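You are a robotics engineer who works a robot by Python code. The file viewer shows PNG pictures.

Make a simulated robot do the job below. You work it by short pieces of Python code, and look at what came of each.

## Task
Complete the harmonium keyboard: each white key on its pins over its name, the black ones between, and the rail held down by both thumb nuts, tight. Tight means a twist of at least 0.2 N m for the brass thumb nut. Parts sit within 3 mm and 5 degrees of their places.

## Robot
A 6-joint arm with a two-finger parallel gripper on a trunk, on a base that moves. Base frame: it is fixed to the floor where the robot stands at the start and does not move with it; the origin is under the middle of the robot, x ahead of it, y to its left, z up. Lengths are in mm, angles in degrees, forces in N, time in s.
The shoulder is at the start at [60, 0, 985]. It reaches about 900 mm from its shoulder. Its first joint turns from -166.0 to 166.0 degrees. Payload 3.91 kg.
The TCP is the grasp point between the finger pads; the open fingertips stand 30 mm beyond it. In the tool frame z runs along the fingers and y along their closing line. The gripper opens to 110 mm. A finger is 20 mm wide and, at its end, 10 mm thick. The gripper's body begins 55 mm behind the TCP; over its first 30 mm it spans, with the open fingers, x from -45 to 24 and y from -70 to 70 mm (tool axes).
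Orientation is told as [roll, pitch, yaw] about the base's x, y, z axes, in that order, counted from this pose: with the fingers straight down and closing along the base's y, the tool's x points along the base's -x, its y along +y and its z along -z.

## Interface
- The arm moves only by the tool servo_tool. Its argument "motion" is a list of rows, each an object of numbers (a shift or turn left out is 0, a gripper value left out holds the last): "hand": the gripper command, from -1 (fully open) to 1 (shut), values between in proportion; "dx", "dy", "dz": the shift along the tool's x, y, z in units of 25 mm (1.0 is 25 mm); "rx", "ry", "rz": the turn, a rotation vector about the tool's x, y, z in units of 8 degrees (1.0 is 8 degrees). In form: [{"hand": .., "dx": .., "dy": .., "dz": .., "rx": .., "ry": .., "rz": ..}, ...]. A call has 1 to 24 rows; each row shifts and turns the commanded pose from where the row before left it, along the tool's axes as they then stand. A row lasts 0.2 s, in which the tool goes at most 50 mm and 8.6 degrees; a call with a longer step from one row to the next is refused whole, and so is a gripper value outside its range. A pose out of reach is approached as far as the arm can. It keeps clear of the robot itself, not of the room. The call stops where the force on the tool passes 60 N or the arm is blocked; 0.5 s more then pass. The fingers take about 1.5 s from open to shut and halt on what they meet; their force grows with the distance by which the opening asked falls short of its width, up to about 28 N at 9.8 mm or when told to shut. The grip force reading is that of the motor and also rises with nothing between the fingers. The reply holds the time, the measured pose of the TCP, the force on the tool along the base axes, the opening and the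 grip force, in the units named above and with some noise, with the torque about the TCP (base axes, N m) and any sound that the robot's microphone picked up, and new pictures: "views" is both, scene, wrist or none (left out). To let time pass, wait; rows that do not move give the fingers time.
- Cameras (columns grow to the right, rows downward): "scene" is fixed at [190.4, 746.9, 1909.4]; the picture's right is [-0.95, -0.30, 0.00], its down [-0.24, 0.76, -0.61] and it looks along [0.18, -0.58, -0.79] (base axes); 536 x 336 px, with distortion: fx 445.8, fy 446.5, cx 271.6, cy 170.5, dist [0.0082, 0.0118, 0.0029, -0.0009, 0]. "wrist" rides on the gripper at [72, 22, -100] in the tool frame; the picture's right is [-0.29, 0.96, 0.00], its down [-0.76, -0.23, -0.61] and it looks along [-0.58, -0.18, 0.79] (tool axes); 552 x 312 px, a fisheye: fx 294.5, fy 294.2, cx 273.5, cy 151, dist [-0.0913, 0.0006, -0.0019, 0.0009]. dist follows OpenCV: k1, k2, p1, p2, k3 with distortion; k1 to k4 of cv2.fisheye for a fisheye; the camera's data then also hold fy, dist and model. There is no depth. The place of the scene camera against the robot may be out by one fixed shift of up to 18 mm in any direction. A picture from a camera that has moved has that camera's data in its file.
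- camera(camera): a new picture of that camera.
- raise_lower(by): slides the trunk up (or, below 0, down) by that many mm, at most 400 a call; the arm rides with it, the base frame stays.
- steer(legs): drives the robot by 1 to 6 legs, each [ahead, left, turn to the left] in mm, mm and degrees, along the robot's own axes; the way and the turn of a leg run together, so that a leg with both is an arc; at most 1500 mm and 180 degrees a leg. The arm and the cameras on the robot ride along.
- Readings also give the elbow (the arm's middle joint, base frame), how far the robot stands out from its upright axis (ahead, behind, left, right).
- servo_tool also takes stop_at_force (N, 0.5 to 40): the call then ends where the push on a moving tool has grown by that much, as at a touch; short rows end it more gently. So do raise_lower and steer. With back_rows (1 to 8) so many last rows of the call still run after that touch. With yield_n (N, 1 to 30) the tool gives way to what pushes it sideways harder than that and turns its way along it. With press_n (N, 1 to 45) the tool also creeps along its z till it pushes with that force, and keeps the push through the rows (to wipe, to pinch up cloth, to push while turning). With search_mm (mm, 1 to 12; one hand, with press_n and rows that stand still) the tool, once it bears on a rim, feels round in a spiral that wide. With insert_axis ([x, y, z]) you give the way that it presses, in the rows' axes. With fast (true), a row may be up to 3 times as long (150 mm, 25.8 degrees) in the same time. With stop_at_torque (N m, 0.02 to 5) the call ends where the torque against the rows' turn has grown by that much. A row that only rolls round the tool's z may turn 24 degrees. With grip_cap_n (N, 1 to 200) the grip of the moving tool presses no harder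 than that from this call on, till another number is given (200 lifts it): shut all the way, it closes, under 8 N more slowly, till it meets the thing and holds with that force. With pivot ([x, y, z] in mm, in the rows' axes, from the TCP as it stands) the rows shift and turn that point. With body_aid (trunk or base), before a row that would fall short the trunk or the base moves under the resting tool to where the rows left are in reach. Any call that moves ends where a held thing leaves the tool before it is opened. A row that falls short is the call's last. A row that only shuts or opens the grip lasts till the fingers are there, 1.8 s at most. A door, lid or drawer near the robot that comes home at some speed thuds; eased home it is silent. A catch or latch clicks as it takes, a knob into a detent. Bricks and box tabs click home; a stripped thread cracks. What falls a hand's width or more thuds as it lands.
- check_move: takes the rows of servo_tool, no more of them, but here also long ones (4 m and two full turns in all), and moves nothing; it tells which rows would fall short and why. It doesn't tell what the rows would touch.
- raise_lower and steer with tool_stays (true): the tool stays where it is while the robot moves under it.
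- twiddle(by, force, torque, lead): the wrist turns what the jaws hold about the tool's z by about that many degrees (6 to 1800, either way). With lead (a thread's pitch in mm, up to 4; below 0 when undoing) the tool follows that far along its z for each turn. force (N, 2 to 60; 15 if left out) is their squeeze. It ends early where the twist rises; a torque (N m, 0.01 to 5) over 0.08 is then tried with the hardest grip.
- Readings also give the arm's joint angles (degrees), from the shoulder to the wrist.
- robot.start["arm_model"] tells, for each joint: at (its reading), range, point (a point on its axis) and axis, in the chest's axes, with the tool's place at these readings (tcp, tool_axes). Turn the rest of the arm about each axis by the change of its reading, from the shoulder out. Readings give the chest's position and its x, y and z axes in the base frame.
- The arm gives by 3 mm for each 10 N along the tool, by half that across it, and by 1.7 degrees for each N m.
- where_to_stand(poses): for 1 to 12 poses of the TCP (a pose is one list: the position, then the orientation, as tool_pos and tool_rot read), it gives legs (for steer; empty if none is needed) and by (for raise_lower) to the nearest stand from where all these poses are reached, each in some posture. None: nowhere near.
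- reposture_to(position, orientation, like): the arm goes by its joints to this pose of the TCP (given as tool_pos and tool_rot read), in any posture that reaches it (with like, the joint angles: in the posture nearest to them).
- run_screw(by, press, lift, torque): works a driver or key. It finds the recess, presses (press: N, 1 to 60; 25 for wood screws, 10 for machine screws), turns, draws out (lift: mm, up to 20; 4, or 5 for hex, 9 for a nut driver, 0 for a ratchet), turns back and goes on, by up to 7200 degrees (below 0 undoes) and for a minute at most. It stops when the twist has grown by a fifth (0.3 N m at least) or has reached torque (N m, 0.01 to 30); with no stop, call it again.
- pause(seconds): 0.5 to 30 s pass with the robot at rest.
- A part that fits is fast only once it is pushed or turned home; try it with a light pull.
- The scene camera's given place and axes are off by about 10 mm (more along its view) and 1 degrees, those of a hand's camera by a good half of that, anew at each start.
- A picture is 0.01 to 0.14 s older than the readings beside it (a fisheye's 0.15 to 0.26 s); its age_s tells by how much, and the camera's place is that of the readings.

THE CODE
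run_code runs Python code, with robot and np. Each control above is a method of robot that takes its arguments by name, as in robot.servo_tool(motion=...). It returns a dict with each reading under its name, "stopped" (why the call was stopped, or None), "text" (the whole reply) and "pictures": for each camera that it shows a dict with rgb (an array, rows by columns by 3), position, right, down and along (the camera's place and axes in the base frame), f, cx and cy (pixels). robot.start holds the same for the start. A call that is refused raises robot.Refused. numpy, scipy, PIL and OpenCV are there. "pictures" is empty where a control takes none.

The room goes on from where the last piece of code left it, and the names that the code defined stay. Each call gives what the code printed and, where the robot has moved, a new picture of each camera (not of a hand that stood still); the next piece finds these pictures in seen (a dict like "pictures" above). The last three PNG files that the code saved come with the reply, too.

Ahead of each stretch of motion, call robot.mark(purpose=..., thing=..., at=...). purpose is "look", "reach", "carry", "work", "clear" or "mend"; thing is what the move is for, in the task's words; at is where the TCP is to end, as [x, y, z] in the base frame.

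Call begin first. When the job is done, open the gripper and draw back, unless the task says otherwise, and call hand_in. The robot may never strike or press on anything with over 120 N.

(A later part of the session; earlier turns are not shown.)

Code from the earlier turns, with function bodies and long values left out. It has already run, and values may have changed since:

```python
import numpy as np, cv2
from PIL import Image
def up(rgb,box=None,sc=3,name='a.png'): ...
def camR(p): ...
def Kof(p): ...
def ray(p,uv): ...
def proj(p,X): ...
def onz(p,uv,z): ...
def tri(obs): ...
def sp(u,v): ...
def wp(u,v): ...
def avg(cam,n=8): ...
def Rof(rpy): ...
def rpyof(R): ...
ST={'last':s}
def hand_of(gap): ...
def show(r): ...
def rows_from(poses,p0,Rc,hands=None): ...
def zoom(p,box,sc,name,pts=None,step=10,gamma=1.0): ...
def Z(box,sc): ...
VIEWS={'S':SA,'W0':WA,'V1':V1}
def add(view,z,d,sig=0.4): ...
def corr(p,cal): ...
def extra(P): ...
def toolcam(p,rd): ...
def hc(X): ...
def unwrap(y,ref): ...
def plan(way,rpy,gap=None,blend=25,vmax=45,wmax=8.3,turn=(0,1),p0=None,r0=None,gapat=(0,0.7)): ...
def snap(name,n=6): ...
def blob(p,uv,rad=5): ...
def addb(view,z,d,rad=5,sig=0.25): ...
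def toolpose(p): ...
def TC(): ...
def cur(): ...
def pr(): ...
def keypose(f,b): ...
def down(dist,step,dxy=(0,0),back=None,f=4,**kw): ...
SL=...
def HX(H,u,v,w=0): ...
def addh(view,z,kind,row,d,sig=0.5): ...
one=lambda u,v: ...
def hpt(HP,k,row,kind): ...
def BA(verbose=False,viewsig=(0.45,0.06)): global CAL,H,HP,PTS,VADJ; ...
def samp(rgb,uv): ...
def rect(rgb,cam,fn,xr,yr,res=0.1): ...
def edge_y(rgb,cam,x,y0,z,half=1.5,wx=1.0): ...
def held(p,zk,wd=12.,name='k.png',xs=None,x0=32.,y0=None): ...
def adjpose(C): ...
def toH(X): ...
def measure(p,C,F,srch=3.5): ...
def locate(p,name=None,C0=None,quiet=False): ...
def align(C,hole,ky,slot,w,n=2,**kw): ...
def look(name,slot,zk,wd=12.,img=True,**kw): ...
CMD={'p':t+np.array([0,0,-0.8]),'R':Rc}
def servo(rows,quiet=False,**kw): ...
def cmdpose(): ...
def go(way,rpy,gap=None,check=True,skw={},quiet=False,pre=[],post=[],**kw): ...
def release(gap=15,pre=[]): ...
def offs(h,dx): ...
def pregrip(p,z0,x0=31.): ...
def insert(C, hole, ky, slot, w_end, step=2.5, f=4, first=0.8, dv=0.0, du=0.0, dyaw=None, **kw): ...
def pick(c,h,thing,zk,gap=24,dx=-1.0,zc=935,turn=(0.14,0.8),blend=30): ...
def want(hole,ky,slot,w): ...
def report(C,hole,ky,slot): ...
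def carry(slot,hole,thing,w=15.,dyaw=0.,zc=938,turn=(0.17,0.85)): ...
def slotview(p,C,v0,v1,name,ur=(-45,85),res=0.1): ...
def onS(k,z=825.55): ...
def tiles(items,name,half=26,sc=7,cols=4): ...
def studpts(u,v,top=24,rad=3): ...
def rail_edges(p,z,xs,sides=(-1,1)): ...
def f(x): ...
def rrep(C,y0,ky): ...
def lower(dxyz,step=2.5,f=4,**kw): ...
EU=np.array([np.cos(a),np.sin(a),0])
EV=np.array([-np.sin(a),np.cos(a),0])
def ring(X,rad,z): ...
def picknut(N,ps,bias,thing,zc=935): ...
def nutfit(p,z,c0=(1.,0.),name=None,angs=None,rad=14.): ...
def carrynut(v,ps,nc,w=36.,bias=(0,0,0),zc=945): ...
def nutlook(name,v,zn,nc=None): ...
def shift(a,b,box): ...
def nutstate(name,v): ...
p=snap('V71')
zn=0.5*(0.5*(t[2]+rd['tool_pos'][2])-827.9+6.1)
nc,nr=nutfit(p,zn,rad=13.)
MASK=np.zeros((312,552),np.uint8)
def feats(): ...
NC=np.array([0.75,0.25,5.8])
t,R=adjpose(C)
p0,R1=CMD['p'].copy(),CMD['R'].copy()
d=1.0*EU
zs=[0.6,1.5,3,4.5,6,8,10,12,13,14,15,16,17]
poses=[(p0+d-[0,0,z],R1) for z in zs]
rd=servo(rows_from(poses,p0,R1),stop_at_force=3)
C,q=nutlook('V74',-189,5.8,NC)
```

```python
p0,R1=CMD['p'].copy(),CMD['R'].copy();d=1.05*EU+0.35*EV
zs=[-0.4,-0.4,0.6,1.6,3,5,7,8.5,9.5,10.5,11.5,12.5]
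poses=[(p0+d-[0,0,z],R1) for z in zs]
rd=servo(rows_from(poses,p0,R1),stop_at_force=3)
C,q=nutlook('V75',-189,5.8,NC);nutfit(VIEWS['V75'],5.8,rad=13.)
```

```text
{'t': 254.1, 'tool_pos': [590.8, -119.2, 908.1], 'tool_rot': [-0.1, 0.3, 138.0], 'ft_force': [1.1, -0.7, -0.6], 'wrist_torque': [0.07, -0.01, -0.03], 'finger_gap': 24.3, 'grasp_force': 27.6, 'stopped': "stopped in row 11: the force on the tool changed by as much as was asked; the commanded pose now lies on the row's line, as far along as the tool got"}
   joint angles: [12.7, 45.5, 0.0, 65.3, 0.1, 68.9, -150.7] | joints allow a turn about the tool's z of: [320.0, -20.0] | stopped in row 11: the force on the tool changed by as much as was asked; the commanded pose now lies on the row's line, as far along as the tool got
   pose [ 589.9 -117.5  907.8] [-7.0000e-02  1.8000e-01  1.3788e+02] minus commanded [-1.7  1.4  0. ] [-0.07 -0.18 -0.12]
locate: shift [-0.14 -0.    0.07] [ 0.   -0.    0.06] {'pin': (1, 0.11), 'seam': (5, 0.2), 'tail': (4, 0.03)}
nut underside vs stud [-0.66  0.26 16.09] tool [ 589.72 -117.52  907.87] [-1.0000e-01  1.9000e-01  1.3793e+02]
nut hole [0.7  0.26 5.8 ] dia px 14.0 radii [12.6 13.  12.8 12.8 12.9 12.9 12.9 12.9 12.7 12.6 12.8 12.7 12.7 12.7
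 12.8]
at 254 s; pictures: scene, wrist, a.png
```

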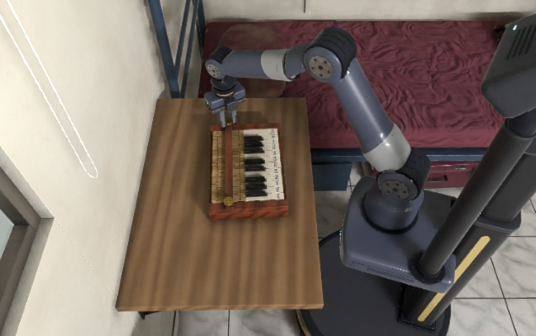

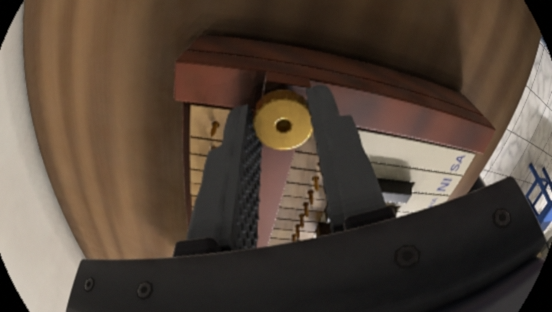

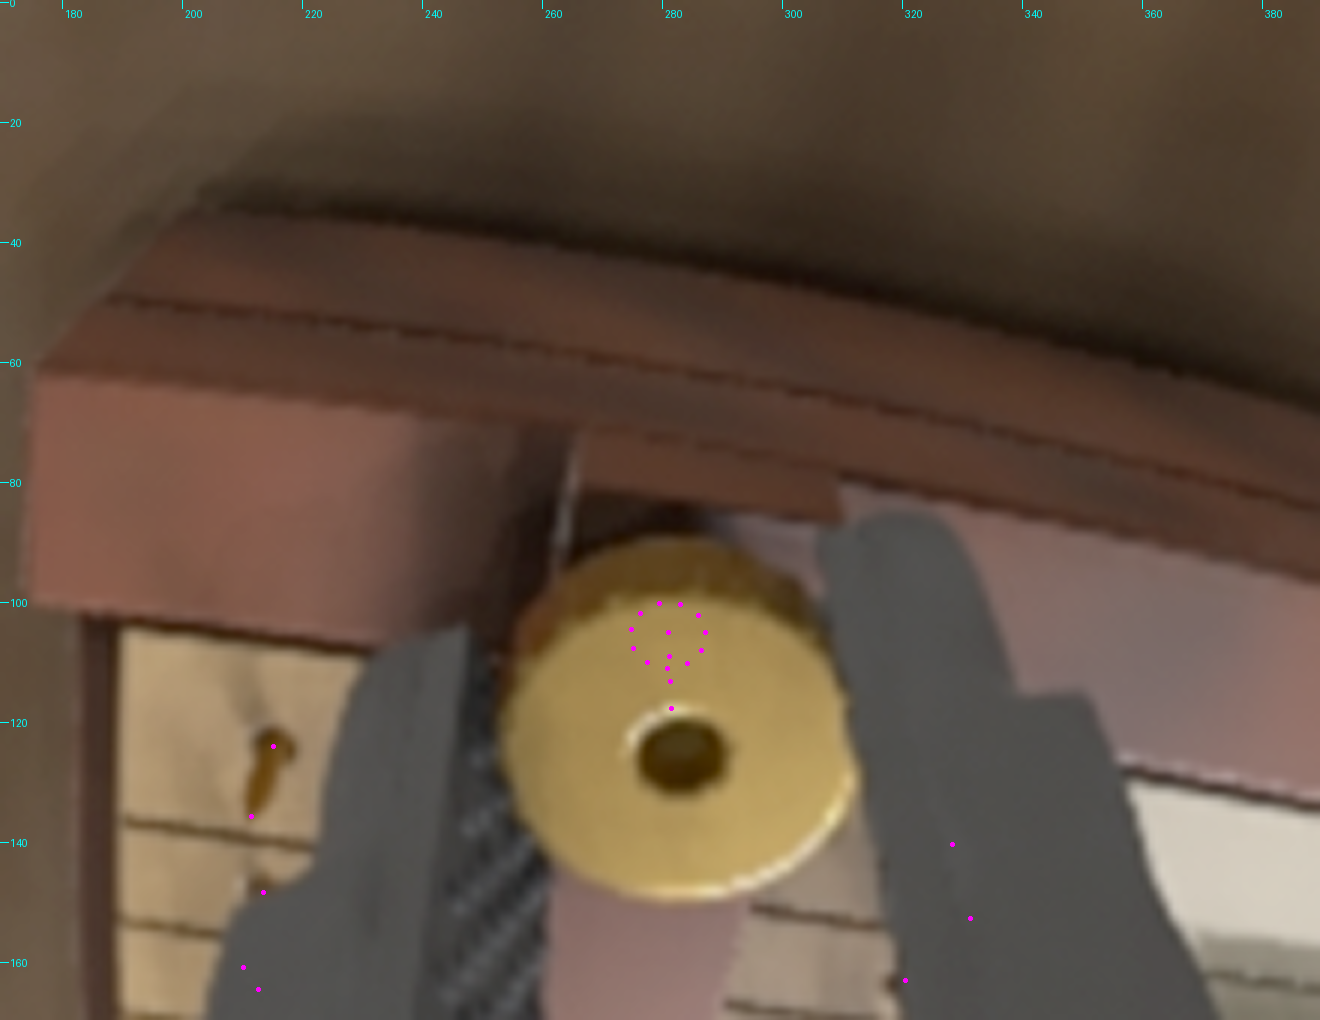

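```python
robot.mark(purpose='work',thing='thumb nut',at=(CMD['p']-[0,0,4]).tolist())
rd=servo([dict(rz=2.0)]+[dict(rz=2.75)]*13+[dict(rz=0.8)],press_n=3,stop_at_torque=0.25)
assert not rd['stopped']
rd=robot.twiddle(by=1500,force=15,torque=0.3,lead=1.0);ST['last']=rd;print(rd['text'])
p,C=nutstate('V76',-189)
```

```text
{'t': 257.8, 'tool_pos': [590.6, -119.2, 907.7], 'tool_rot': [-0.1, 0.1, -170.3], 'ft_force': [1.3, -2.7, 3.7], 'wrist_torque': [0.04, 0.0, 0.04], 'finger_gap': 24.3, 'grasp_force': 28.2, 'stopped': None}
   joint angles: [12.7, 45.7, 0.0, 65.1, 0.1, 69.2, 157.6] | joints allow a turn about the tool's z of: [10.0, -330.0]
   pose [ 589.7 -117.7  908. ] [-1.1000e-01  6.0000e-02  1.8969e+02] minus commanded [-1.9  1.2  0. ] [ 0.12 -0.04  0.09]
t: 323.1
tool_pos: [588.9, -118.7, 905.8]
tool_rot: [0.4, 0.6, -160.8]
ft_force: [0.2, -0.2, 0.6]
mean force: [0.01, 0.18, -0.17]
wrist_torque: [0.01, 0.0, 0.0]
finger_gap: 39.1
grasp_force: 0.0
joint angles: [12.8, 45.4, 0.0, 66.0, 0.1, 68.0, 148.0]
elbow: [290.5, -53.4, 1259.9]
trunk travel left (down, up): [-425.0, 165.0]
robot x, y, heading: [-1.4, 0.1, -0.1]
stands out: [690.0, 296.0, 296.0, 296.0]
chest position: [0.3, 0.4, 985.4]
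chest axes: [[1.0, 0.0, -0.001], [0.0, 1.0, -0.0002], [0.001, 0.0002, 1.0]]
fingers rolled: 1070.0
strokes: 7
locate: shift [-0.61  0.12 -0.22] [ 0.   -0.04  0.06] {'pin': (30, 0.11), 'seam': (35, 0.07), 'wb': (2, 0.2)}
tool [[-0.88 -0.24 34.06]] [   0.34    0.57 -160.76]
at 323 s; pictures: scene, wrist, a.png
```

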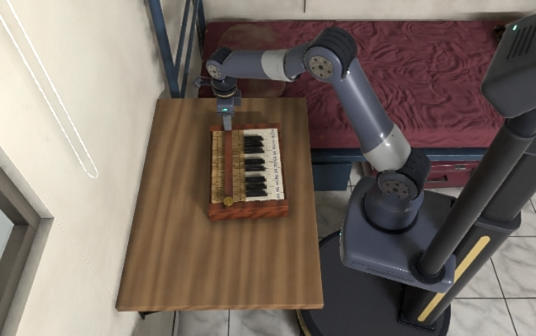

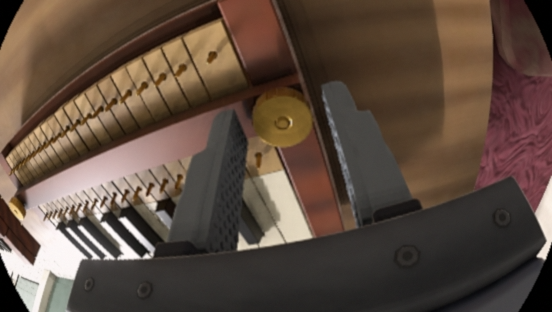

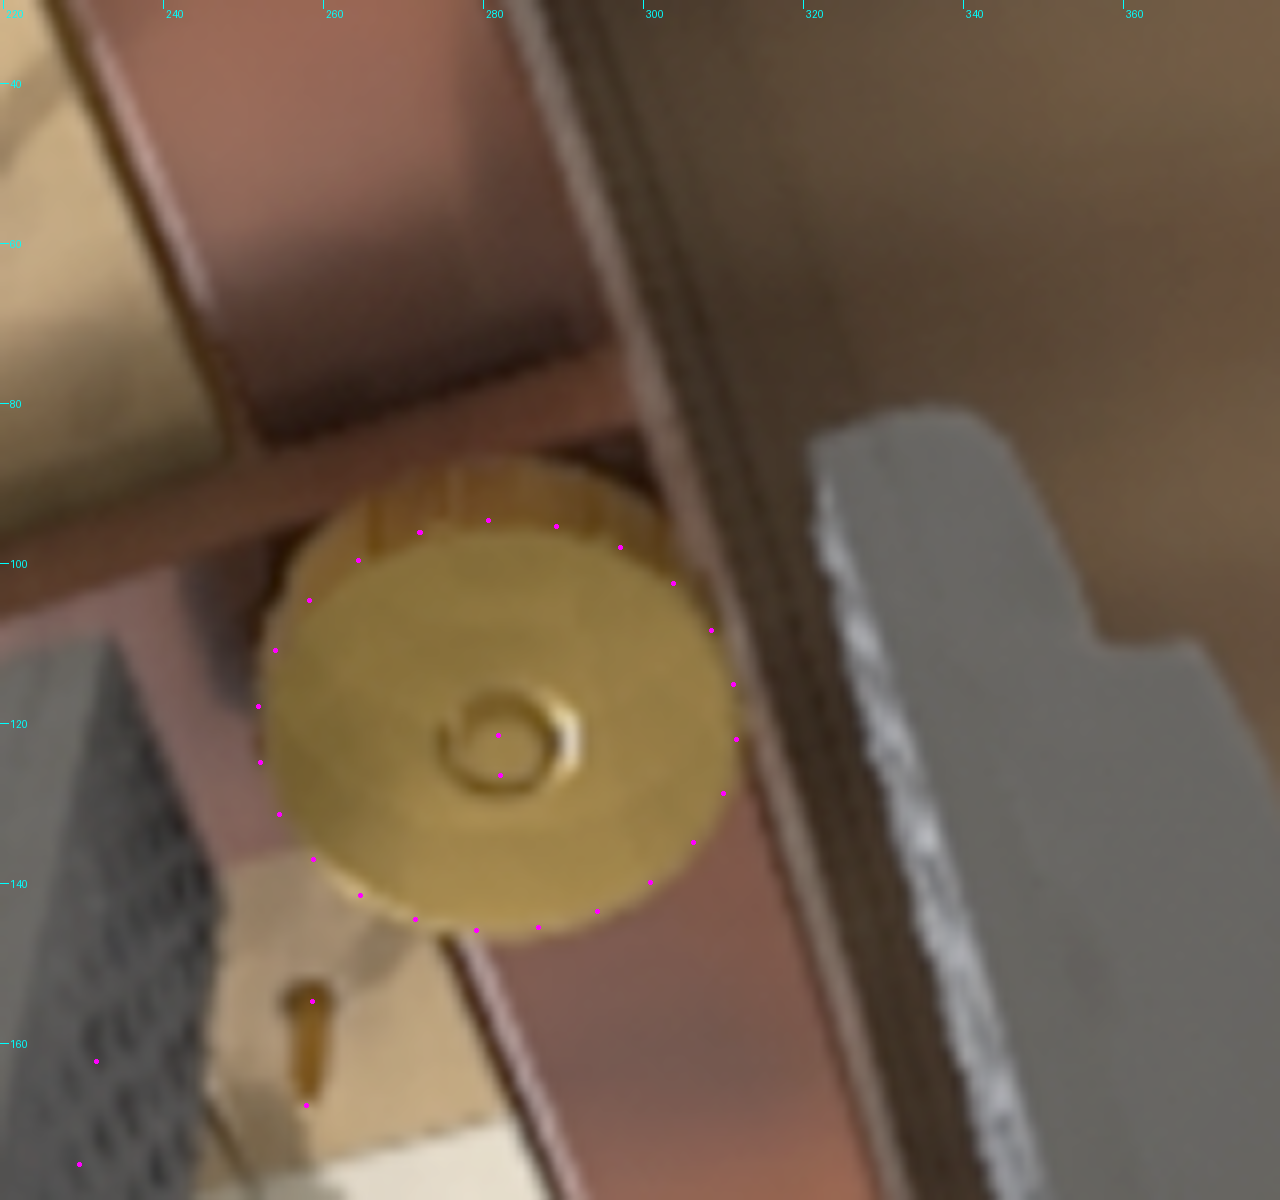

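```python
rd=robot.twiddle(by=720,force=15,torque=0.3,lead=1.0);ST['last']=rd;print(rd['text'])
p,C=nutstate('V77',-189)
```

```text
t: 374.3
tool_pos: [590.4, -120.2, 907.0]
tool_rot: [0.4, 0.1, -160.7]
ft_force: [0.3, -0.8, -0.4]
mean force: [0.04, -0.27, -0.08]
wrist_torque: [0.0, 0.02, 0.01]
finger_gap: 39.1
grasp_force: 0.1
joint angles: [12.6, 45.6, 0.0, 65.5, -0.3, 68.6, 148.1]
elbow: [294.9, -50.1, 1262.6]
trunk travel left (down, up): [-425.0, 165.0]
robot x, y, heading: [-1.4, 0.1, -0.1]
stands out: [691.0, 296.0, 296.0, 296.0]
chest position: [0.3, 0.4, 985.4]
chest axes: [[1.0, 0.0, -0.001], [0.0, 1.0, -0.0002], [0.001, 0.0002, 1.0]]
fingers rolled: 720.0
strokes: 5
locate: shift [-1.86  0.3  -0.22] [-0.   -0.05  0.07] {'pin': (30, 0.12), 'seam': (35, 0.08), 'wb': (2, 0.41)}
tool [[-0.31 -0.15 34.2 ]] [ 4.3000e-01  2.0000e-02 -1.6051e+02]
at 374 s; pictures: scene, wrist, a.png
```

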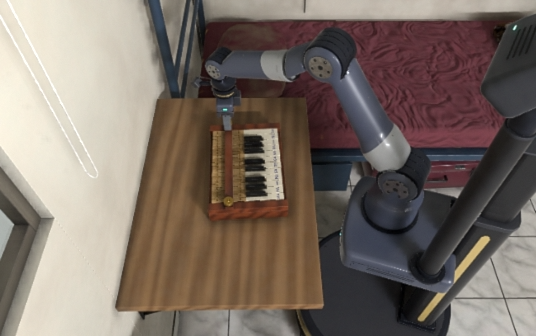

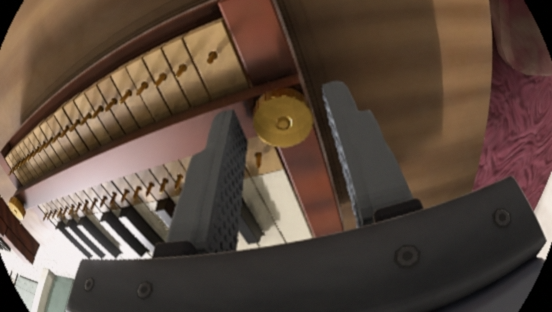

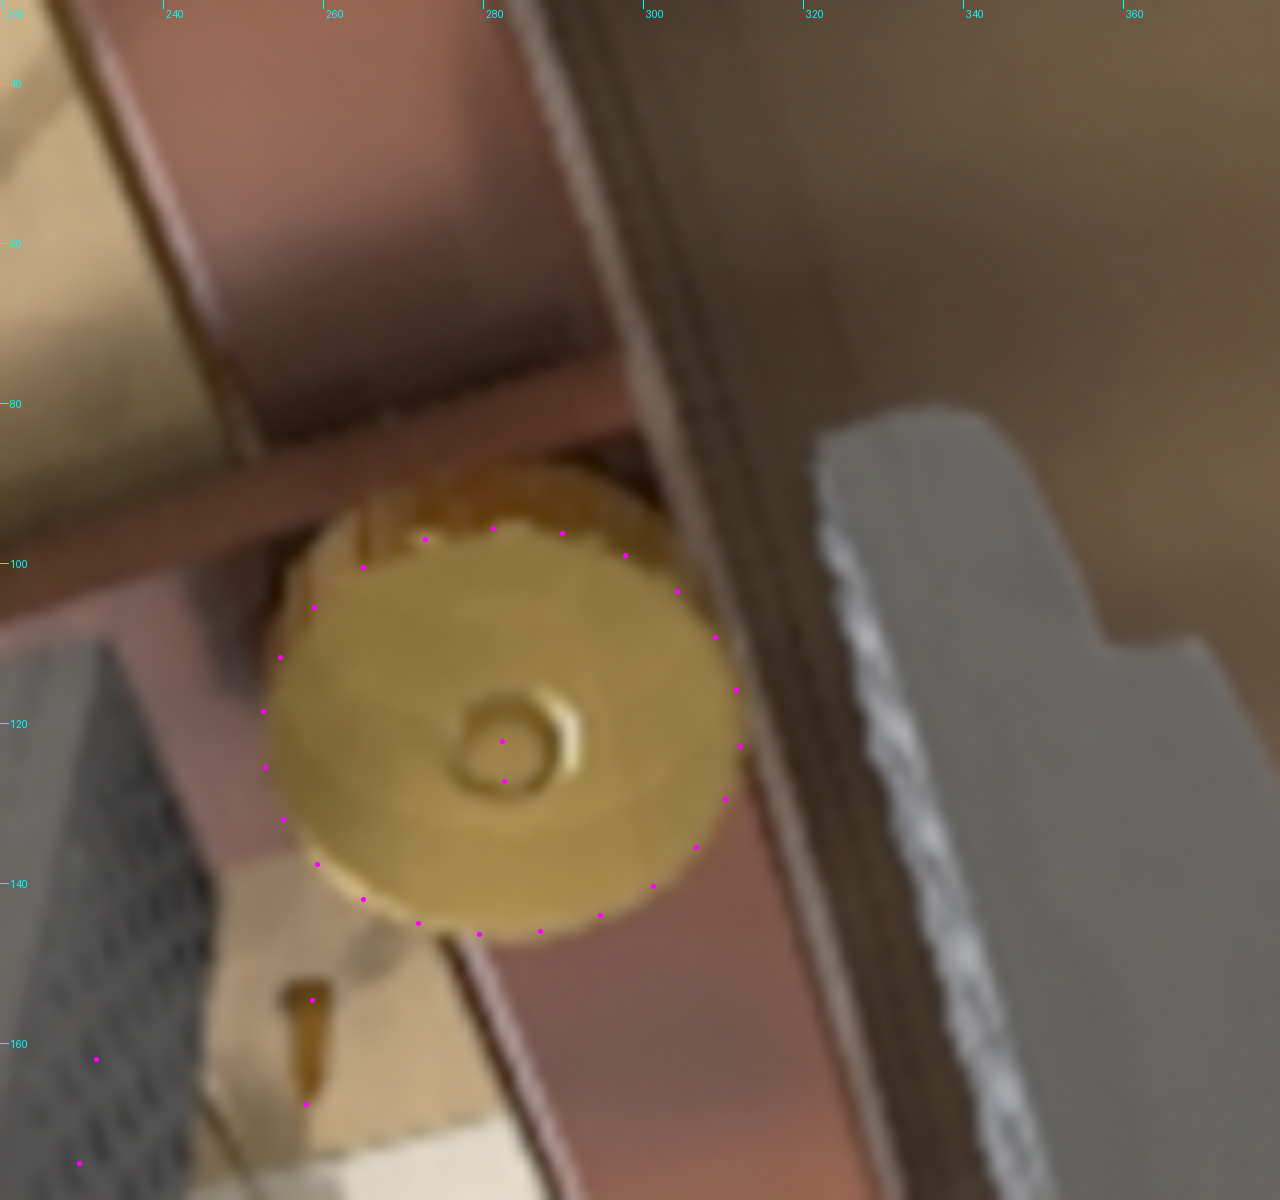

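```python
t,R=adjpose(C);CMD['p']=t.copy();CMD['R']=Rof([0.4,0.05,-160.6]);ST['yaw']=-160.6
rd=servo([dict(hand=1.0),dict(),dict()]);ST['gap']=0
rd=servo([dict(rz=0.4/8)]*20,stop_at_torque=0.25);print(rd['text'])
```

```text
{'t': 375.5, 'tool_pos': [592.9, -118.4, 905.1], 'tool_rot': [0.4, 0.1, -160.7], 'ft_force': [3.3, -0.8, 0.6], 'wrist_torque': [0.11, -0.01, -0.02], 'finger_gap': 24.7, 'grasp_force': 27.4, 'stopped': None}
   mean force: [1.32, -0.1, -0.23] | joint angles: [12.5, 45.7, 0.0, 65.4, -0.3, 68.5, 148.2] | joints allow a turn about the tool's z of: [20.0, -320.0]
   pose [ 590.7 -117.6  906.2] [ 3.5000e-01  4.0000e-02 -1.6067e+02] minus commanded [1.2 0.9 0. ] [ 0.04  0.03 -0.07]
{'t': 382.0, 'tool_pos': [592.6, -118.7, 905.2], 'tool_rot': [0.2, -0.1, -168.3], 'ft_force': [1.4, -3.4, 0.6], 'wrist_torque': [0.01, 0.0, 0.09], 'finger_gap': 24.5, 'grasp_force': 27.8, 'stopped': None}
   joint angles: [12.5, 45.8, 0.0, 65.2, -0.2, 68.9, 155.7] | joints allow a turn about the tool's z of: [10.0, -320.0]
   pose [ 590.  -118.6  904.3] [ 3.4000e-01 -3.0000e-02 -1.6819e+02] minus commanded [ 0.5 -0.  -1.9] [0.02 0.14 0.41]
t: 382.0
tool_pos: [592.6, -118.7, 905.2]
tool_rot: [0.2, -0.1, -168.3]
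ft_force: [1.4, -3.4, 0.6]
wrist_torque: [0.01, 0.0, 0.09]
finger_gap: 24.5
grasp_force: 27.8
joint angles: [12.5, 45.8, 0.0, 65.2, -0.2, 68.9, 155.7]
elbow: [292.6, -54.4, 1260.2]
joints allow a turn about the tool's z of: [10.0, -320.0]
trunk travel left (down, up): [-425.0, 165.0]
robot x, y, heading: [-1.4, 0.1, -0.1]
stands out: [693.0, 296.0, 296.0, 296.0]
chest position: [1.9, -0.6, 984.2]
chest axes: [[1.0, -0.0001, -0.0012], [0.0001, 1.0, 0.0001], [0.0012, -0.0001, 1.0]]
at 382 s; pictures: scene, wrist
```

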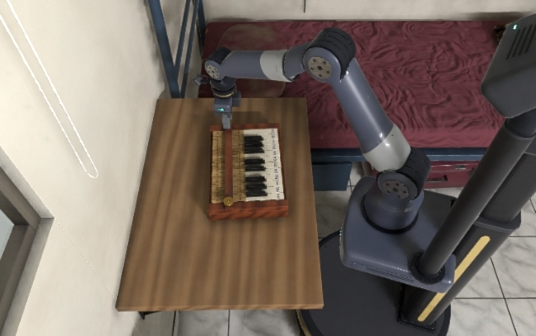

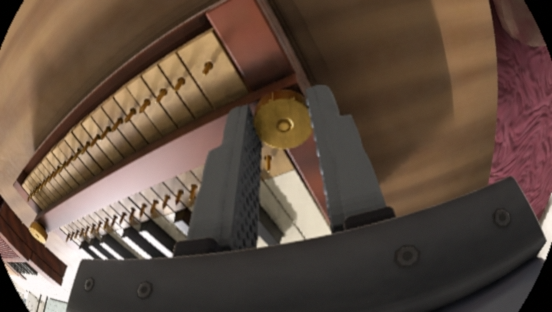

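```python
def tq(n=4):
    a=[robot.pause(seconds=0.5) for i in range(n)];ST['last']=a[-1]
    T_=np.array([q['wrist_torque'] for q in a]);print('torque z',T_[:,2],'mean',T_.mean(0).round(3),'force',np.mean([q['ft_force'] for q in a],0).round(1));return T_[:,2].mean()
tq(4);pa=snap('V78')
rd=servo([dict(rz=1.0/8)]*12,stop_at_torque=0.17);print(rd['text'])
tq(4);pb=snap('V79')
zoom(pa,(240,75,330,165),8,'a.png',gamma=0.7);zoom(pb,(240,75,330,165),8,'b.png',gamma=0.7)
Image.fromarray(np.hstack([np.array(Image.open('a.png')),np.array(Image.open('b.png'))])).save('c.png')
```

```text
torque z [ 0.08 -0.06 -0.06  0.  ] mean [ 0.018  0.012 -0.01 ] force [ 1.  -3.1  0.1]
{'t': 387.6, 'tool_pos': [591.1, -119.7, 905.8], 'tool_rot': [0.2, 0.1, 179.4], 'ft_force': [-1.4, 0.7, -0.5], 'wrist_torque': [-0.13, -0.02, 0.12], 'finger_gap': 23.2, 'grasp_force': 27.8, 'stopped': 'stopped in row 12: the torque grew by the amount asked; the commanded pose is now the measured one'}
   joint angles: [12.6, 45.7, 0.0, 65.4, -0.2, 68.7, 167.9] | joints allow a turn about the tool's z of: [0.0, -340.0] | stopped in row 12: the torque grew by the amount asked; the commanded pose is now the measured one
   pose [ 590.5 -118.1  904.9] [ 2.9000e-01  9.0000e-02 -1.8048e+02] minus commanded [1.  0.5 0. ] [0.07 0.09 0.12]
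t: 387.6
tool_pos: [591.1, -119.7, 905.8]
tool_rot: [0.2, 0.1, 179.4]
ft_force: [-1.4, 0.7, -0.5]
wrist_torque: [-0.13, -0.02, 0.12]
finger_gap: 23.2
grasp_force: 27.8
joint angles: [12.6, 45.7, 0.0, 65.4, -0.2, 68.7, 167.9]
elbow: [292.9, -49.7, 1260.7]
joints allow a turn about the tool's z of: [0.0, -340.0]
trunk travel left (down, up): [-425.0, 165.0]
robot x, y, heading: [-1.4, 0.1, -0.1]
stands out: [690.0, 296.0, 296.0, 296.0]
chest position: [1.7, -0.3, 984.2]
chest axes: [[1.0, 0.0001, -0.0011], [-0.0001, 1.0, -0.0001], [0.0011, 0.0001, 1.0]]
stopped in row 12: the torque grew by the amount asked; the commanded pose is now the measured one
torque z [-0.06 -0.06 -0.01 -0.08] mean [ 0.023 -0.03  -0.053] force [ 0.1  0.8 -0.4]
at 390 s; pictures: scene, wrist, a.png, b.png, c.png
```

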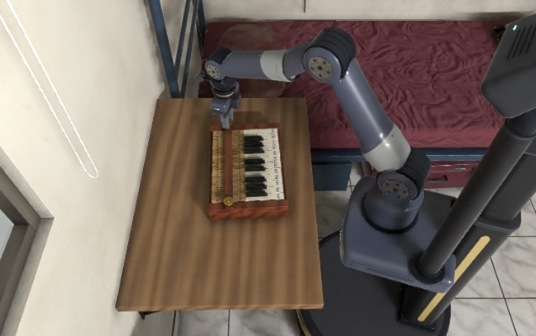

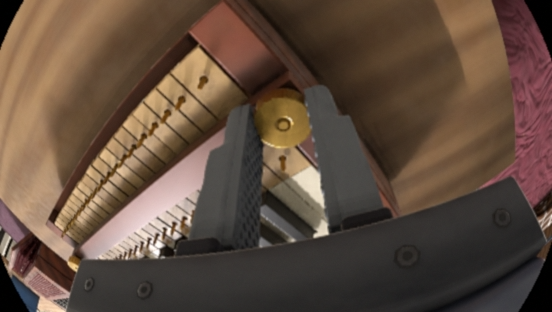

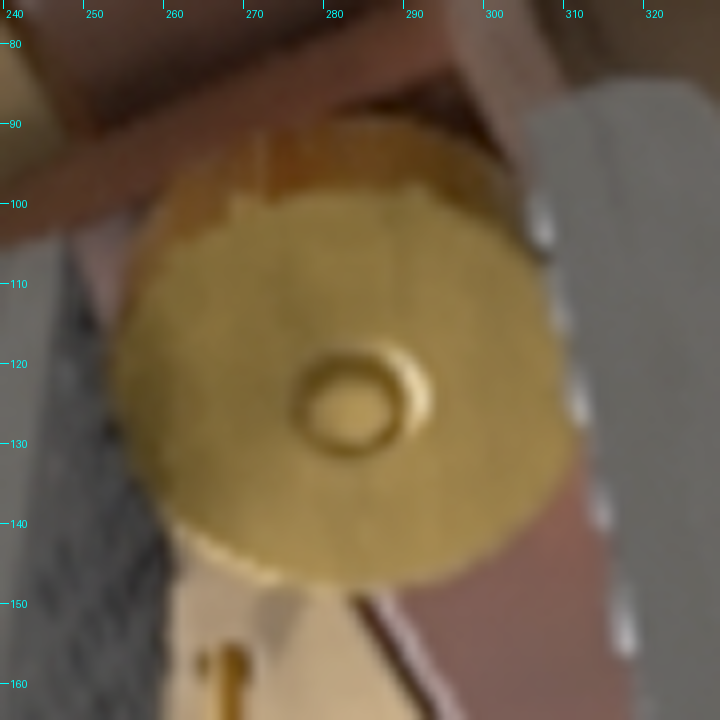

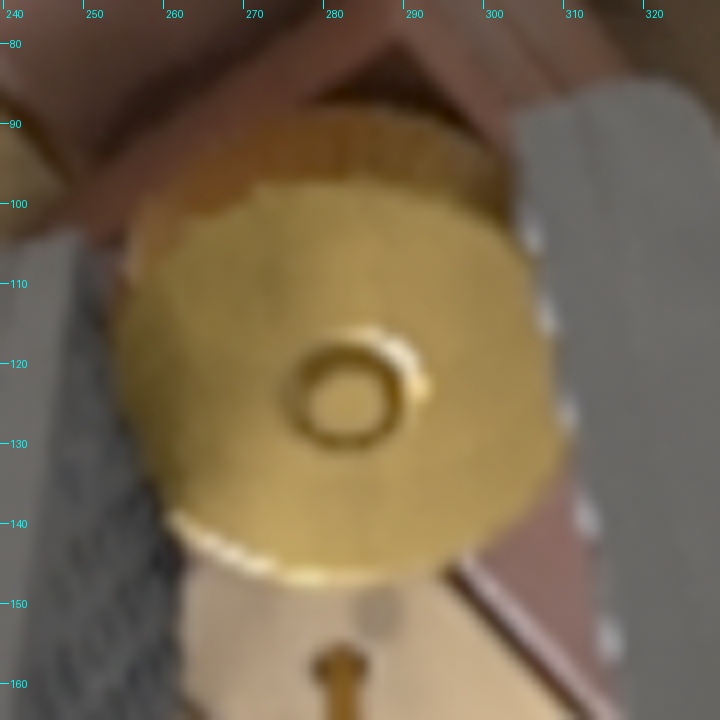

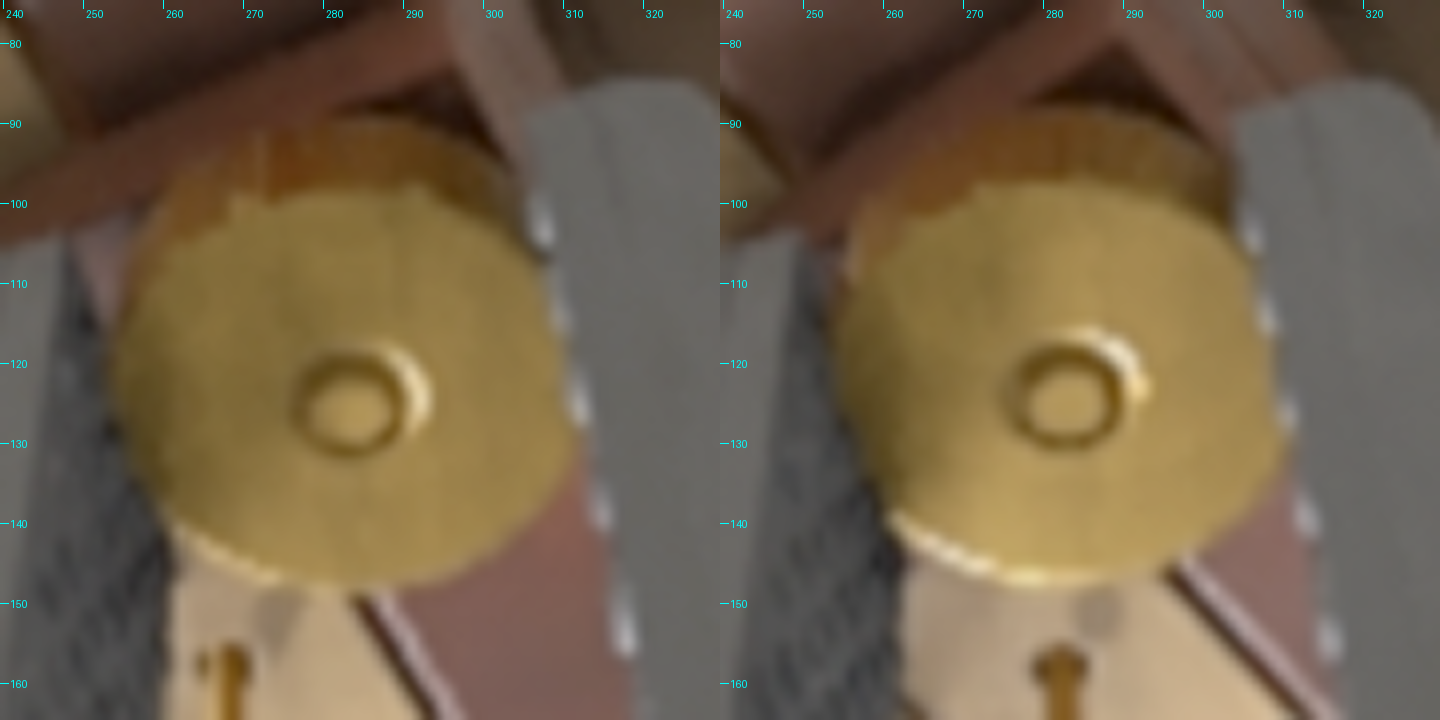

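```python
t,rp=cur();CMD['p']=t.copy();CMD['R']=Rof(rp)
rd=servo([dict(hand=hand_of(35))]+[dict(rz=-2.5)]*4+[dict(rz=-1.25),dict(hand=1.0),dict()]);ST['yaw']=-90
pa=snap('V80')
rd=servo([dict(rz=2.0/8)]*24,stop_at_torque=0.3);print(rd['text'])
pb=snap('V81')
zoom(pa,(240,75,330,165),8,'a.png',gamma=0.7);zoom(pb,(240,75,330,165),8,'b.png',gamma=0.7)
Image.fromarray(np.hstack([np.array(Image.open('a.png')),np.array(Image.open('b.png'))])).save('c.png')
import os;os.remove('a.png');os.remove('b.png')
```

```text
{'t': 392.4, 'tool_pos': [590.8, -120.2, 905.8], 'tool_rot': [0.1, -0.4, -90.4], 'ft_force': [2.7, 0.2, 0.2], 'wrist_torque': [-0.1, 0.04, 0.04], 'finger_gap': 23.2, 'grasp_force': 28.1, 'stopped': None}
   mean force: [1.98, -0.04, 0.09] | joint angles: [12.6, 45.6, 0.0, 65.5, -0.3, 68.6, 77.8] | joints allow a turn about the tool's z of: [90.0, -250.0]
   pose [ 589.7 -118.2  904.8] [  0.22  -0.31 -90.3 ] minus commanded [-0.9 -0.2 -0. ] [-0.06 -0.17  0.22]
{'t': 393.4, 'tool_pos': [590.4, -119.5, 906.9], 'tool_rot': [0.0, -0.2, -92.8], 'ft_force': [0.2, 1.4, -0.1], 'wrist_torque': [0.09, 0.16, -0.18], 'finger_gap': 23.3, 'grasp_force': 28.1, 'stopped': 'stopped in row 3: the torque grew by the amount asked; the commanded pose is now the measured one'}
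   joint angles: [12.6, 45.7, 0.0, 65.4, -0.3, 68.8, 80.2] | joints allow a turn about the tool's z of: [90.0, -250.0] | stopped in row 3: the torque grew by the amount asked; the commanded pose is now the measured one
   pose [ 591.1 -119.2  906.4] [ 7.000e-02 -3.100e-01 -9.285e+01] minus commanded [ 0.5 -1.1  0. ] [-0.07  0.01  3.68]
t: 393.4
tool_pos: [590.4, -119.5, 906.9]
tool_rot: [0.0, -0.2, -92.8]
ft_force: [0.2, 1.4, -0.1]
wrist_torque: [0.09, 0.16, -0.18]
finger_gap: 23.3
grasp_force: 28.1
joint angles: [12.6, 45.7, 0.0, 65.4, -0.3, 68.8, 80.2]
elbow: [294.3, -51.9, 1259.6]
joints allow a turn about the tool's z of: [90.0, -250.0]
trunk travel left (down, up): [-425.0, 165.0]
robot x, y, heading: [-1.4, 0.1, -0.1]
stands out: [647.0, 296.0, 296.0, 296.0]
chest position: [1.7, -0.3, 984.2]
chest axes: [[1.0, 0.0, -0.0011], [0.0, 1.0, -0.0002], [0.0011, 0.0002, 1.0]]
stopped in row 3: the torque grew by the amount asked; the commanded pose is now the measured one
at 393 s; pictures: scene, wrist, c.png
```

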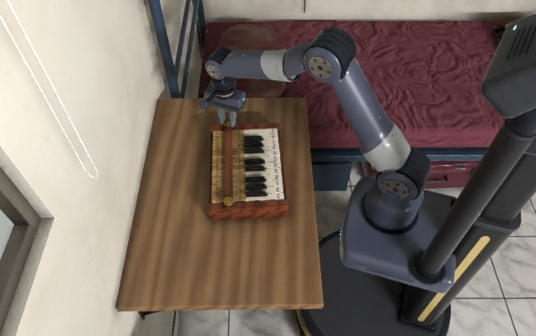

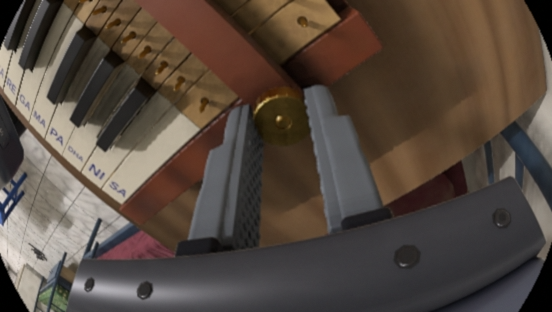

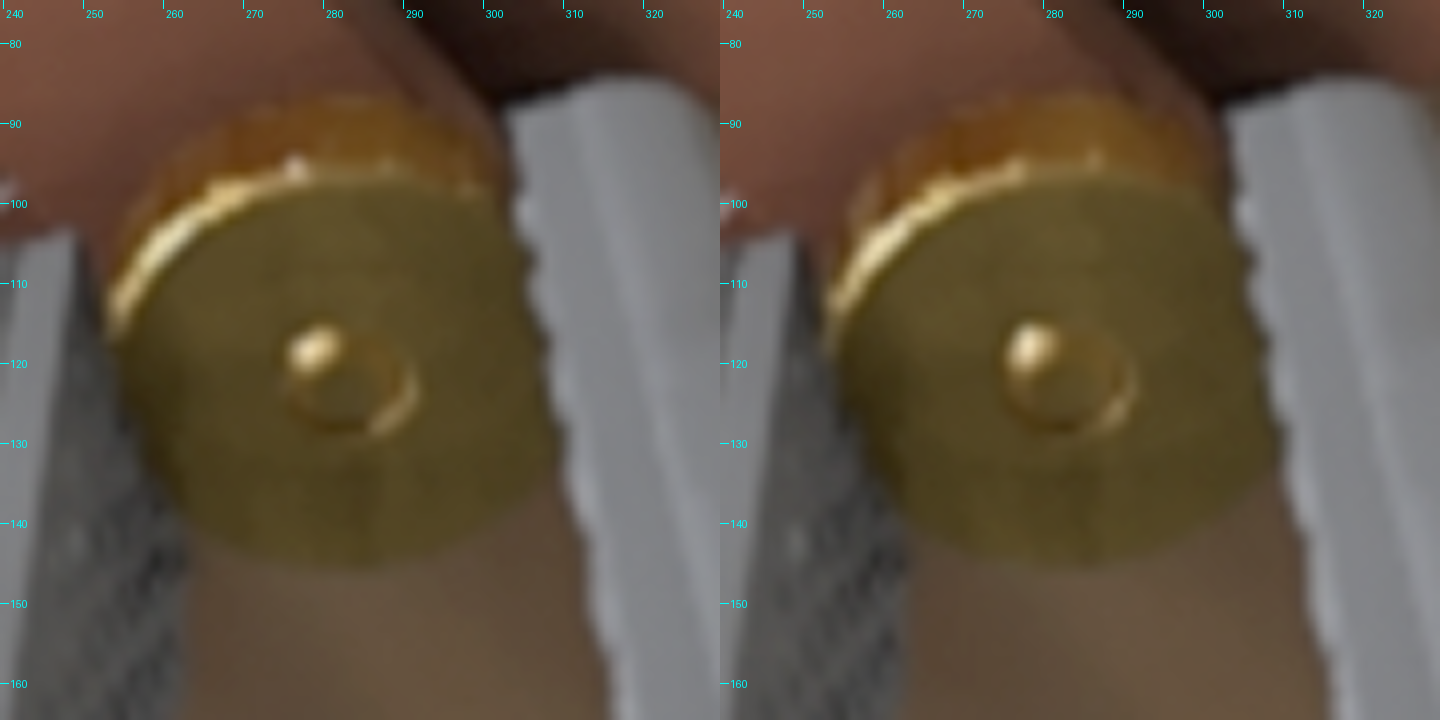

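```python
import inspect
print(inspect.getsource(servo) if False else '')
t,rp=cur(); print(t,rp)
r=robot.camera(camera='wrist'); print(r['text'])
from PIL import Image
Image.fromarray(r['pictures']['wrist']['rgb']).resize((1104,624),Image.LANCZOS).save('w_now.png')
r=robot.camera(camera='scene')
Image.fromarray(r['pictures']['scene']['rgb']).resize((1072,672),Image.LANCZOS).save('s_now.png')
print(ST, CMD)
```

```text
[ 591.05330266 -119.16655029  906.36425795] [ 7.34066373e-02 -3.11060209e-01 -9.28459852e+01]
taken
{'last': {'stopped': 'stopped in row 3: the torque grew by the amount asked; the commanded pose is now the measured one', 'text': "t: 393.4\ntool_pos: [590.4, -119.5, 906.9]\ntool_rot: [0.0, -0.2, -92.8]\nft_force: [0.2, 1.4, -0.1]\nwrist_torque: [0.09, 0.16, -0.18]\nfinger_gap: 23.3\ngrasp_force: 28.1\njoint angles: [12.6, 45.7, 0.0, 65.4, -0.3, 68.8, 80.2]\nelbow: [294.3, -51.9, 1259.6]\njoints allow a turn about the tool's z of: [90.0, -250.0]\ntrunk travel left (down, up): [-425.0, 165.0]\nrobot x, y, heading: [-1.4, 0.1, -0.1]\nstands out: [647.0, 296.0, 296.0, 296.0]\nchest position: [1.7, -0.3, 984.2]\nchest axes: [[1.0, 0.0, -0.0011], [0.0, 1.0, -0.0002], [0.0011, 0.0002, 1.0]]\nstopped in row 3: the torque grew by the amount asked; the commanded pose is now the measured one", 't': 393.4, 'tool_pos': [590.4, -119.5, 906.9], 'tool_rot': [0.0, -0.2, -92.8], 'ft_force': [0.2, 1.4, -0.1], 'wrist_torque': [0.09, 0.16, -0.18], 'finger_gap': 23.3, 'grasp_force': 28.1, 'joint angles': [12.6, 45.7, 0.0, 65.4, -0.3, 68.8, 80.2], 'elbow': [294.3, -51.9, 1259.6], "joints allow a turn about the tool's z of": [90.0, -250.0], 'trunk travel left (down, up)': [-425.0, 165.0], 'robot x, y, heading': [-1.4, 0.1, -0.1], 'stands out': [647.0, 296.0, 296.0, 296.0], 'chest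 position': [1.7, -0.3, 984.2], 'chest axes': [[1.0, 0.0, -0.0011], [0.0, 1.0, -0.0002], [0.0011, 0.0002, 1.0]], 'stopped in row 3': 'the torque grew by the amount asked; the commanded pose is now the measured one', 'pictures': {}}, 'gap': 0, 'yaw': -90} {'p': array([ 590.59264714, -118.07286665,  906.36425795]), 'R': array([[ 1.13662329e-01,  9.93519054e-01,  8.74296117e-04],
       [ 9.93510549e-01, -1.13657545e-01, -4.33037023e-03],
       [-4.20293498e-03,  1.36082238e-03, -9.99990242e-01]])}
at 393 s; pictures: w_now.png, s_now.png
```

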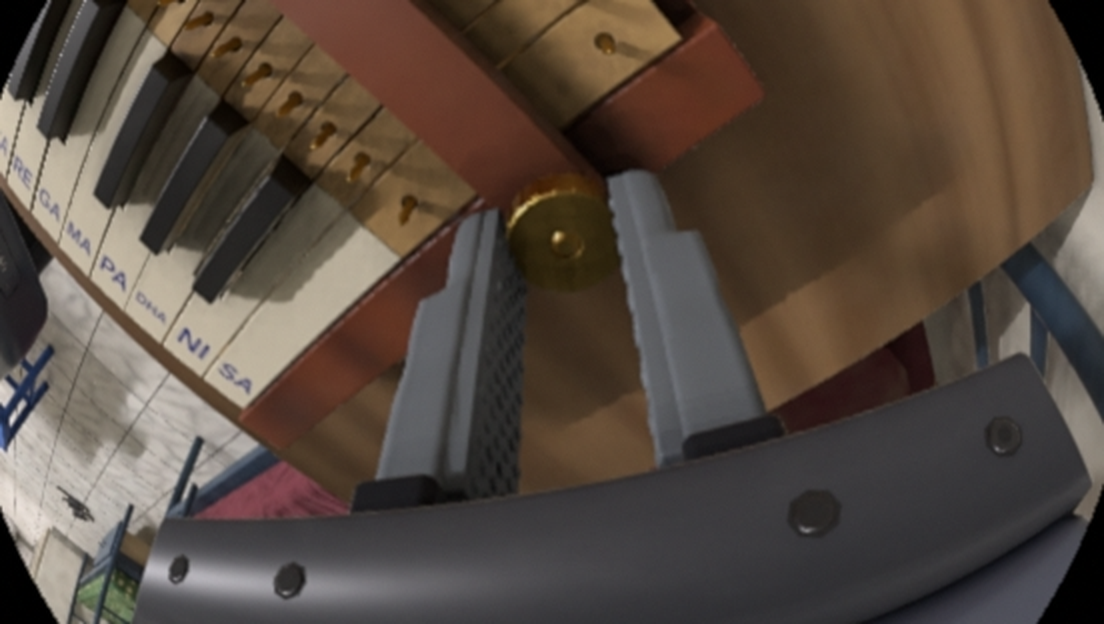

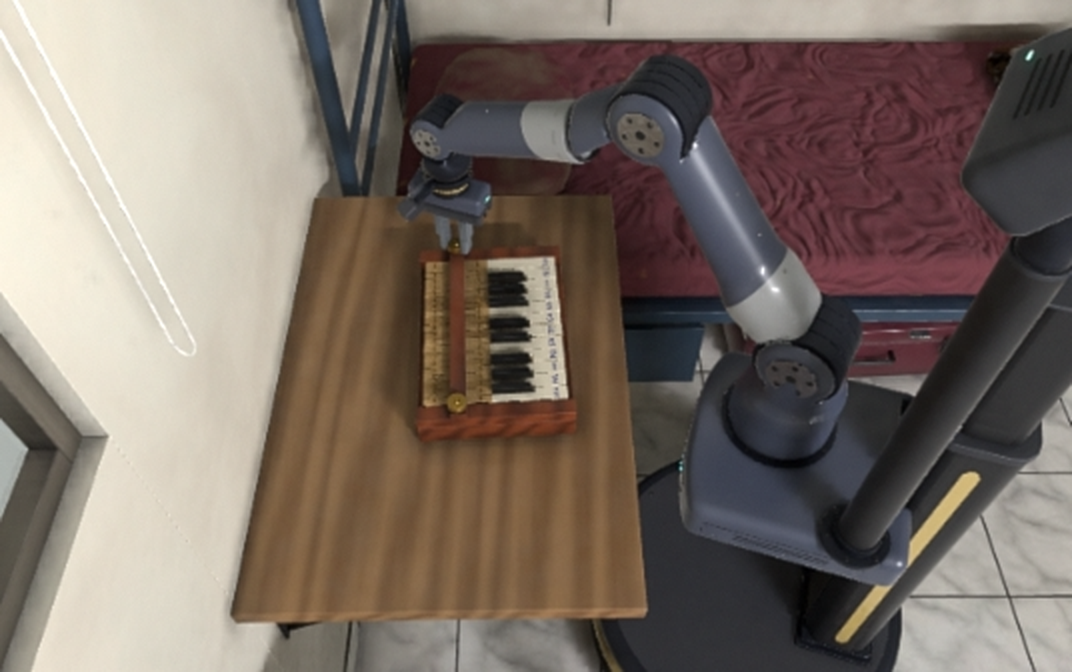

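```python
t,rp=cur(); CMD['p']=t.copy(); CMD['R']=Rof(rp); ST['yaw']=rp[2]
pre=avg('wrist',4) if False else robot.camera(camera='wrist')['pictures']['wrist']
robot.mark(purpose='work',thing='right thumb nut',at=[float(x) for x in t])
r=servo([{'hand':1,'rz':0.25} for _ in range(10)],stop_at_torque=0.35)
print(r['text'])
post=robot.camera(camera='wrist')['pictures']['wrist']
a=Image.fromarray(pre['rgb']).crop((235,70,335,160)).resize((600,540),Image.LANCZOS)
b=Image.fromarray(post['rgb']).crop((235,70,335,160)).resize((600,540),Image.LANCZOS)
c=Image.new('RGB',(1200,540)); c.paste(a,(0,0)); c.paste(b,(600,0)); c.save('cmp.png')
```

```text
{'t': 394.4, 'tool_pos': [590.4, -119.8, 906.9], 'tool_rot': [-0.1, -0.3, -94.6], 'ft_force': [-0.5, 0.6, -0.6], 'wrist_torque': [0.03, 0.14, -0.2], 'finger_gap': 23.3, 'grasp_force': 27.7, 'stopped': 'stopped in row 3: the torque grew by the amount asked; the commanded pose is now the measured one'}
   joint angles: [12.7, 45.8, 0.0, 65.3, -0.3, 68.9, 82.0] | joints allow a turn about the tool's z of: [90.0, -250.0] | stopped in row 3: the torque grew by the amount asked; the commanded pose is now the measured one
   pose [ 590.9 -120.8  907.2] [ 4.00e-02 -2.80e-01 -9.45e+01] minus commanded [-0.1 -1.7  0. ] [0.03 0.06 4.34]
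t: 394.4
tool_pos: [590.4, -119.8, 906.9]
tool_rot: [-0.1, -0.3, -94.6]
ft_force: [-0.5, 0.6, -0.6]
wrist_torque: [0.03, 0.14, -0.2]
finger_gap: 23.3
grasp_force: 27.7
joint angles: [12.7, 45.8, 0.0, 65.3, -0.3, 68.9, 82.0]
elbow: [292.5, -53.2, 1260.0]
joints allow a turn about the tool's z of: [90.0, -250.0]
trunk travel left (down, up): [-425.0, 165.0]
robot x, y, heading: [-1.4, 0.1, -0.1]
stands out: [648.0, 296.0, 296.0, 296.0]
chest position: [1.7, -0.3, 984.2]
chest axes: [[1.0, 0.0, -0.001], [0.0, 1.0, -0.0002], [0.001, 0.0002, 1.0]]
stopped in row 3: the torque grew by the amount asked; the commanded pose is now the measured one
at 394 s; pictures: scene, wrist, cmp.png
```

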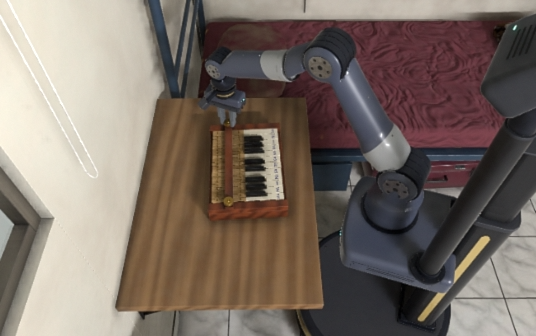

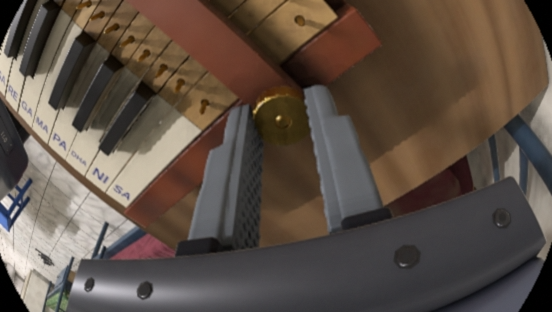

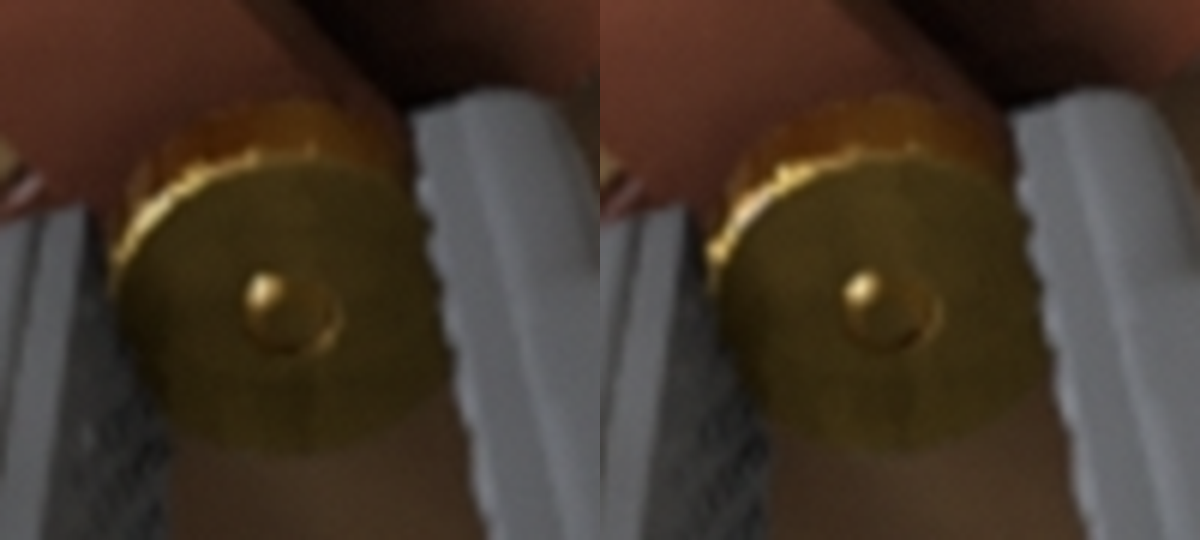

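```python
for i in range(5):
    r=robot.pause(seconds=0.5); print(r['t'],r['wrist_torque'],r['ft_force'],r['tool_rot'],r['finger_gap'],r['joint angles'][-1])
```

```text
394.9 [-0.02, -0.16, -0.12] [0.1, -0.1, -0.8] [-0.1, -0.3, -94.4] 23.3 81.9
395.4 [0.04, -0.12, -0.05] [-1.0, 0.9, -0.1] [-0.1, -0.3, -94.3] 23.3 81.8
395.9 [0.0, 0.15, -0.03] [2.0, -0.5, -0.1] [-0.1, -0.3, -94.3] 23.3 81.7
396.4 [-0.08, -0.23, -0.02] [-1.2, 0.8, 0.7] [-0.1, -0.3, -94.3] 23.3 81.7
396.9 [0.05, 0.26, -0.04] [-0.7, 0.7, 0.2] [-0.1, -0.3, -94.3] 23.3 81.7
at 397 s; pictures: scene, wrist
```

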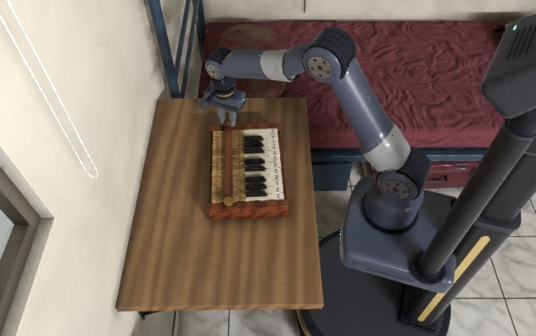

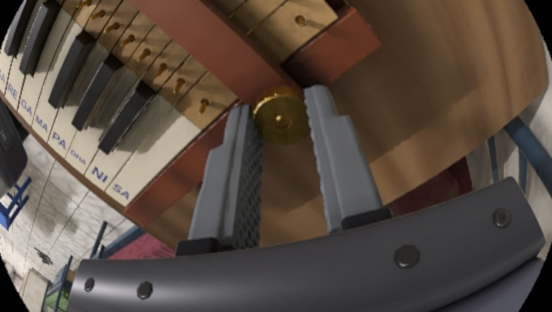

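```python
t,rp=cur(); CMD['p']=t.copy(); CMD['R']=Rof(rp); ST['yaw']=rp[2]
robot.mark(purpose='work',thing='right thumb nut',at=[float(x) for x in t])
r=servo([{'hand':1,'rz':0.25} for _ in range(5)],stop_at_torque=0.7)
print(r['text'])
```

```text
{'t': 399.4, 'tool_pos': [590.6, -120.3, 905.5], 'tool_rot': [-0.1, -0.1, -103.4], 'ft_force': [-2.8, 0.0, 0.3], 'wrist_torque': [0.02, 0.01, 0.5], 'finger_gap': 23.5, 'grasp_force': 28.0, 'stopped': None}
   joint angles: [12.7, 45.8, 0.0, 65.2, -0.2, 69.0, 90.7] | joints allow a turn about the tool's z of: [80.0, -260.0]
   pose [ 590.6 -118.9  905.7] [-1.0000e-02 -2.4000e-01 -1.0345e+02] minus commanded [ 0.3  1.8 -0.1] [0.04 0.07 0.8 ]
t: 399.4
tool_pos: [590.6, -120.3, 905.5]
tool_rot: [-0.1, -0.1, -103.4]
ft_force: [-2.8, 0.0, 0.3]
wrist_torque: [0.02, 0.01, 0.5]
finger_gap: 23.5
grasp_force: 28.0
joint angles: [12.7, 45.8, 0.0, 65.2, -0.2, 69.0, 90.7]
elbow: [292.5, -53.2, 1260.0]
joints allow a turn about the tool's z of: [80.0, -260.0]
trunk travel left (down, up): [-425.0, 165.0]
robot x, y, heading: [-1.4, 0.1, -0.1]
stands out: [652.0, 296.0, 296.0, 296.0]
chest position: [1.5, -0.3, 984.2]
chest axes: [[1.0, 0.0, -0.0008], [0.0, 1.0, -0.0002], [0.0008, 0.0002, 1.0]]
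at 399 s; pictures: scene, wrist
```

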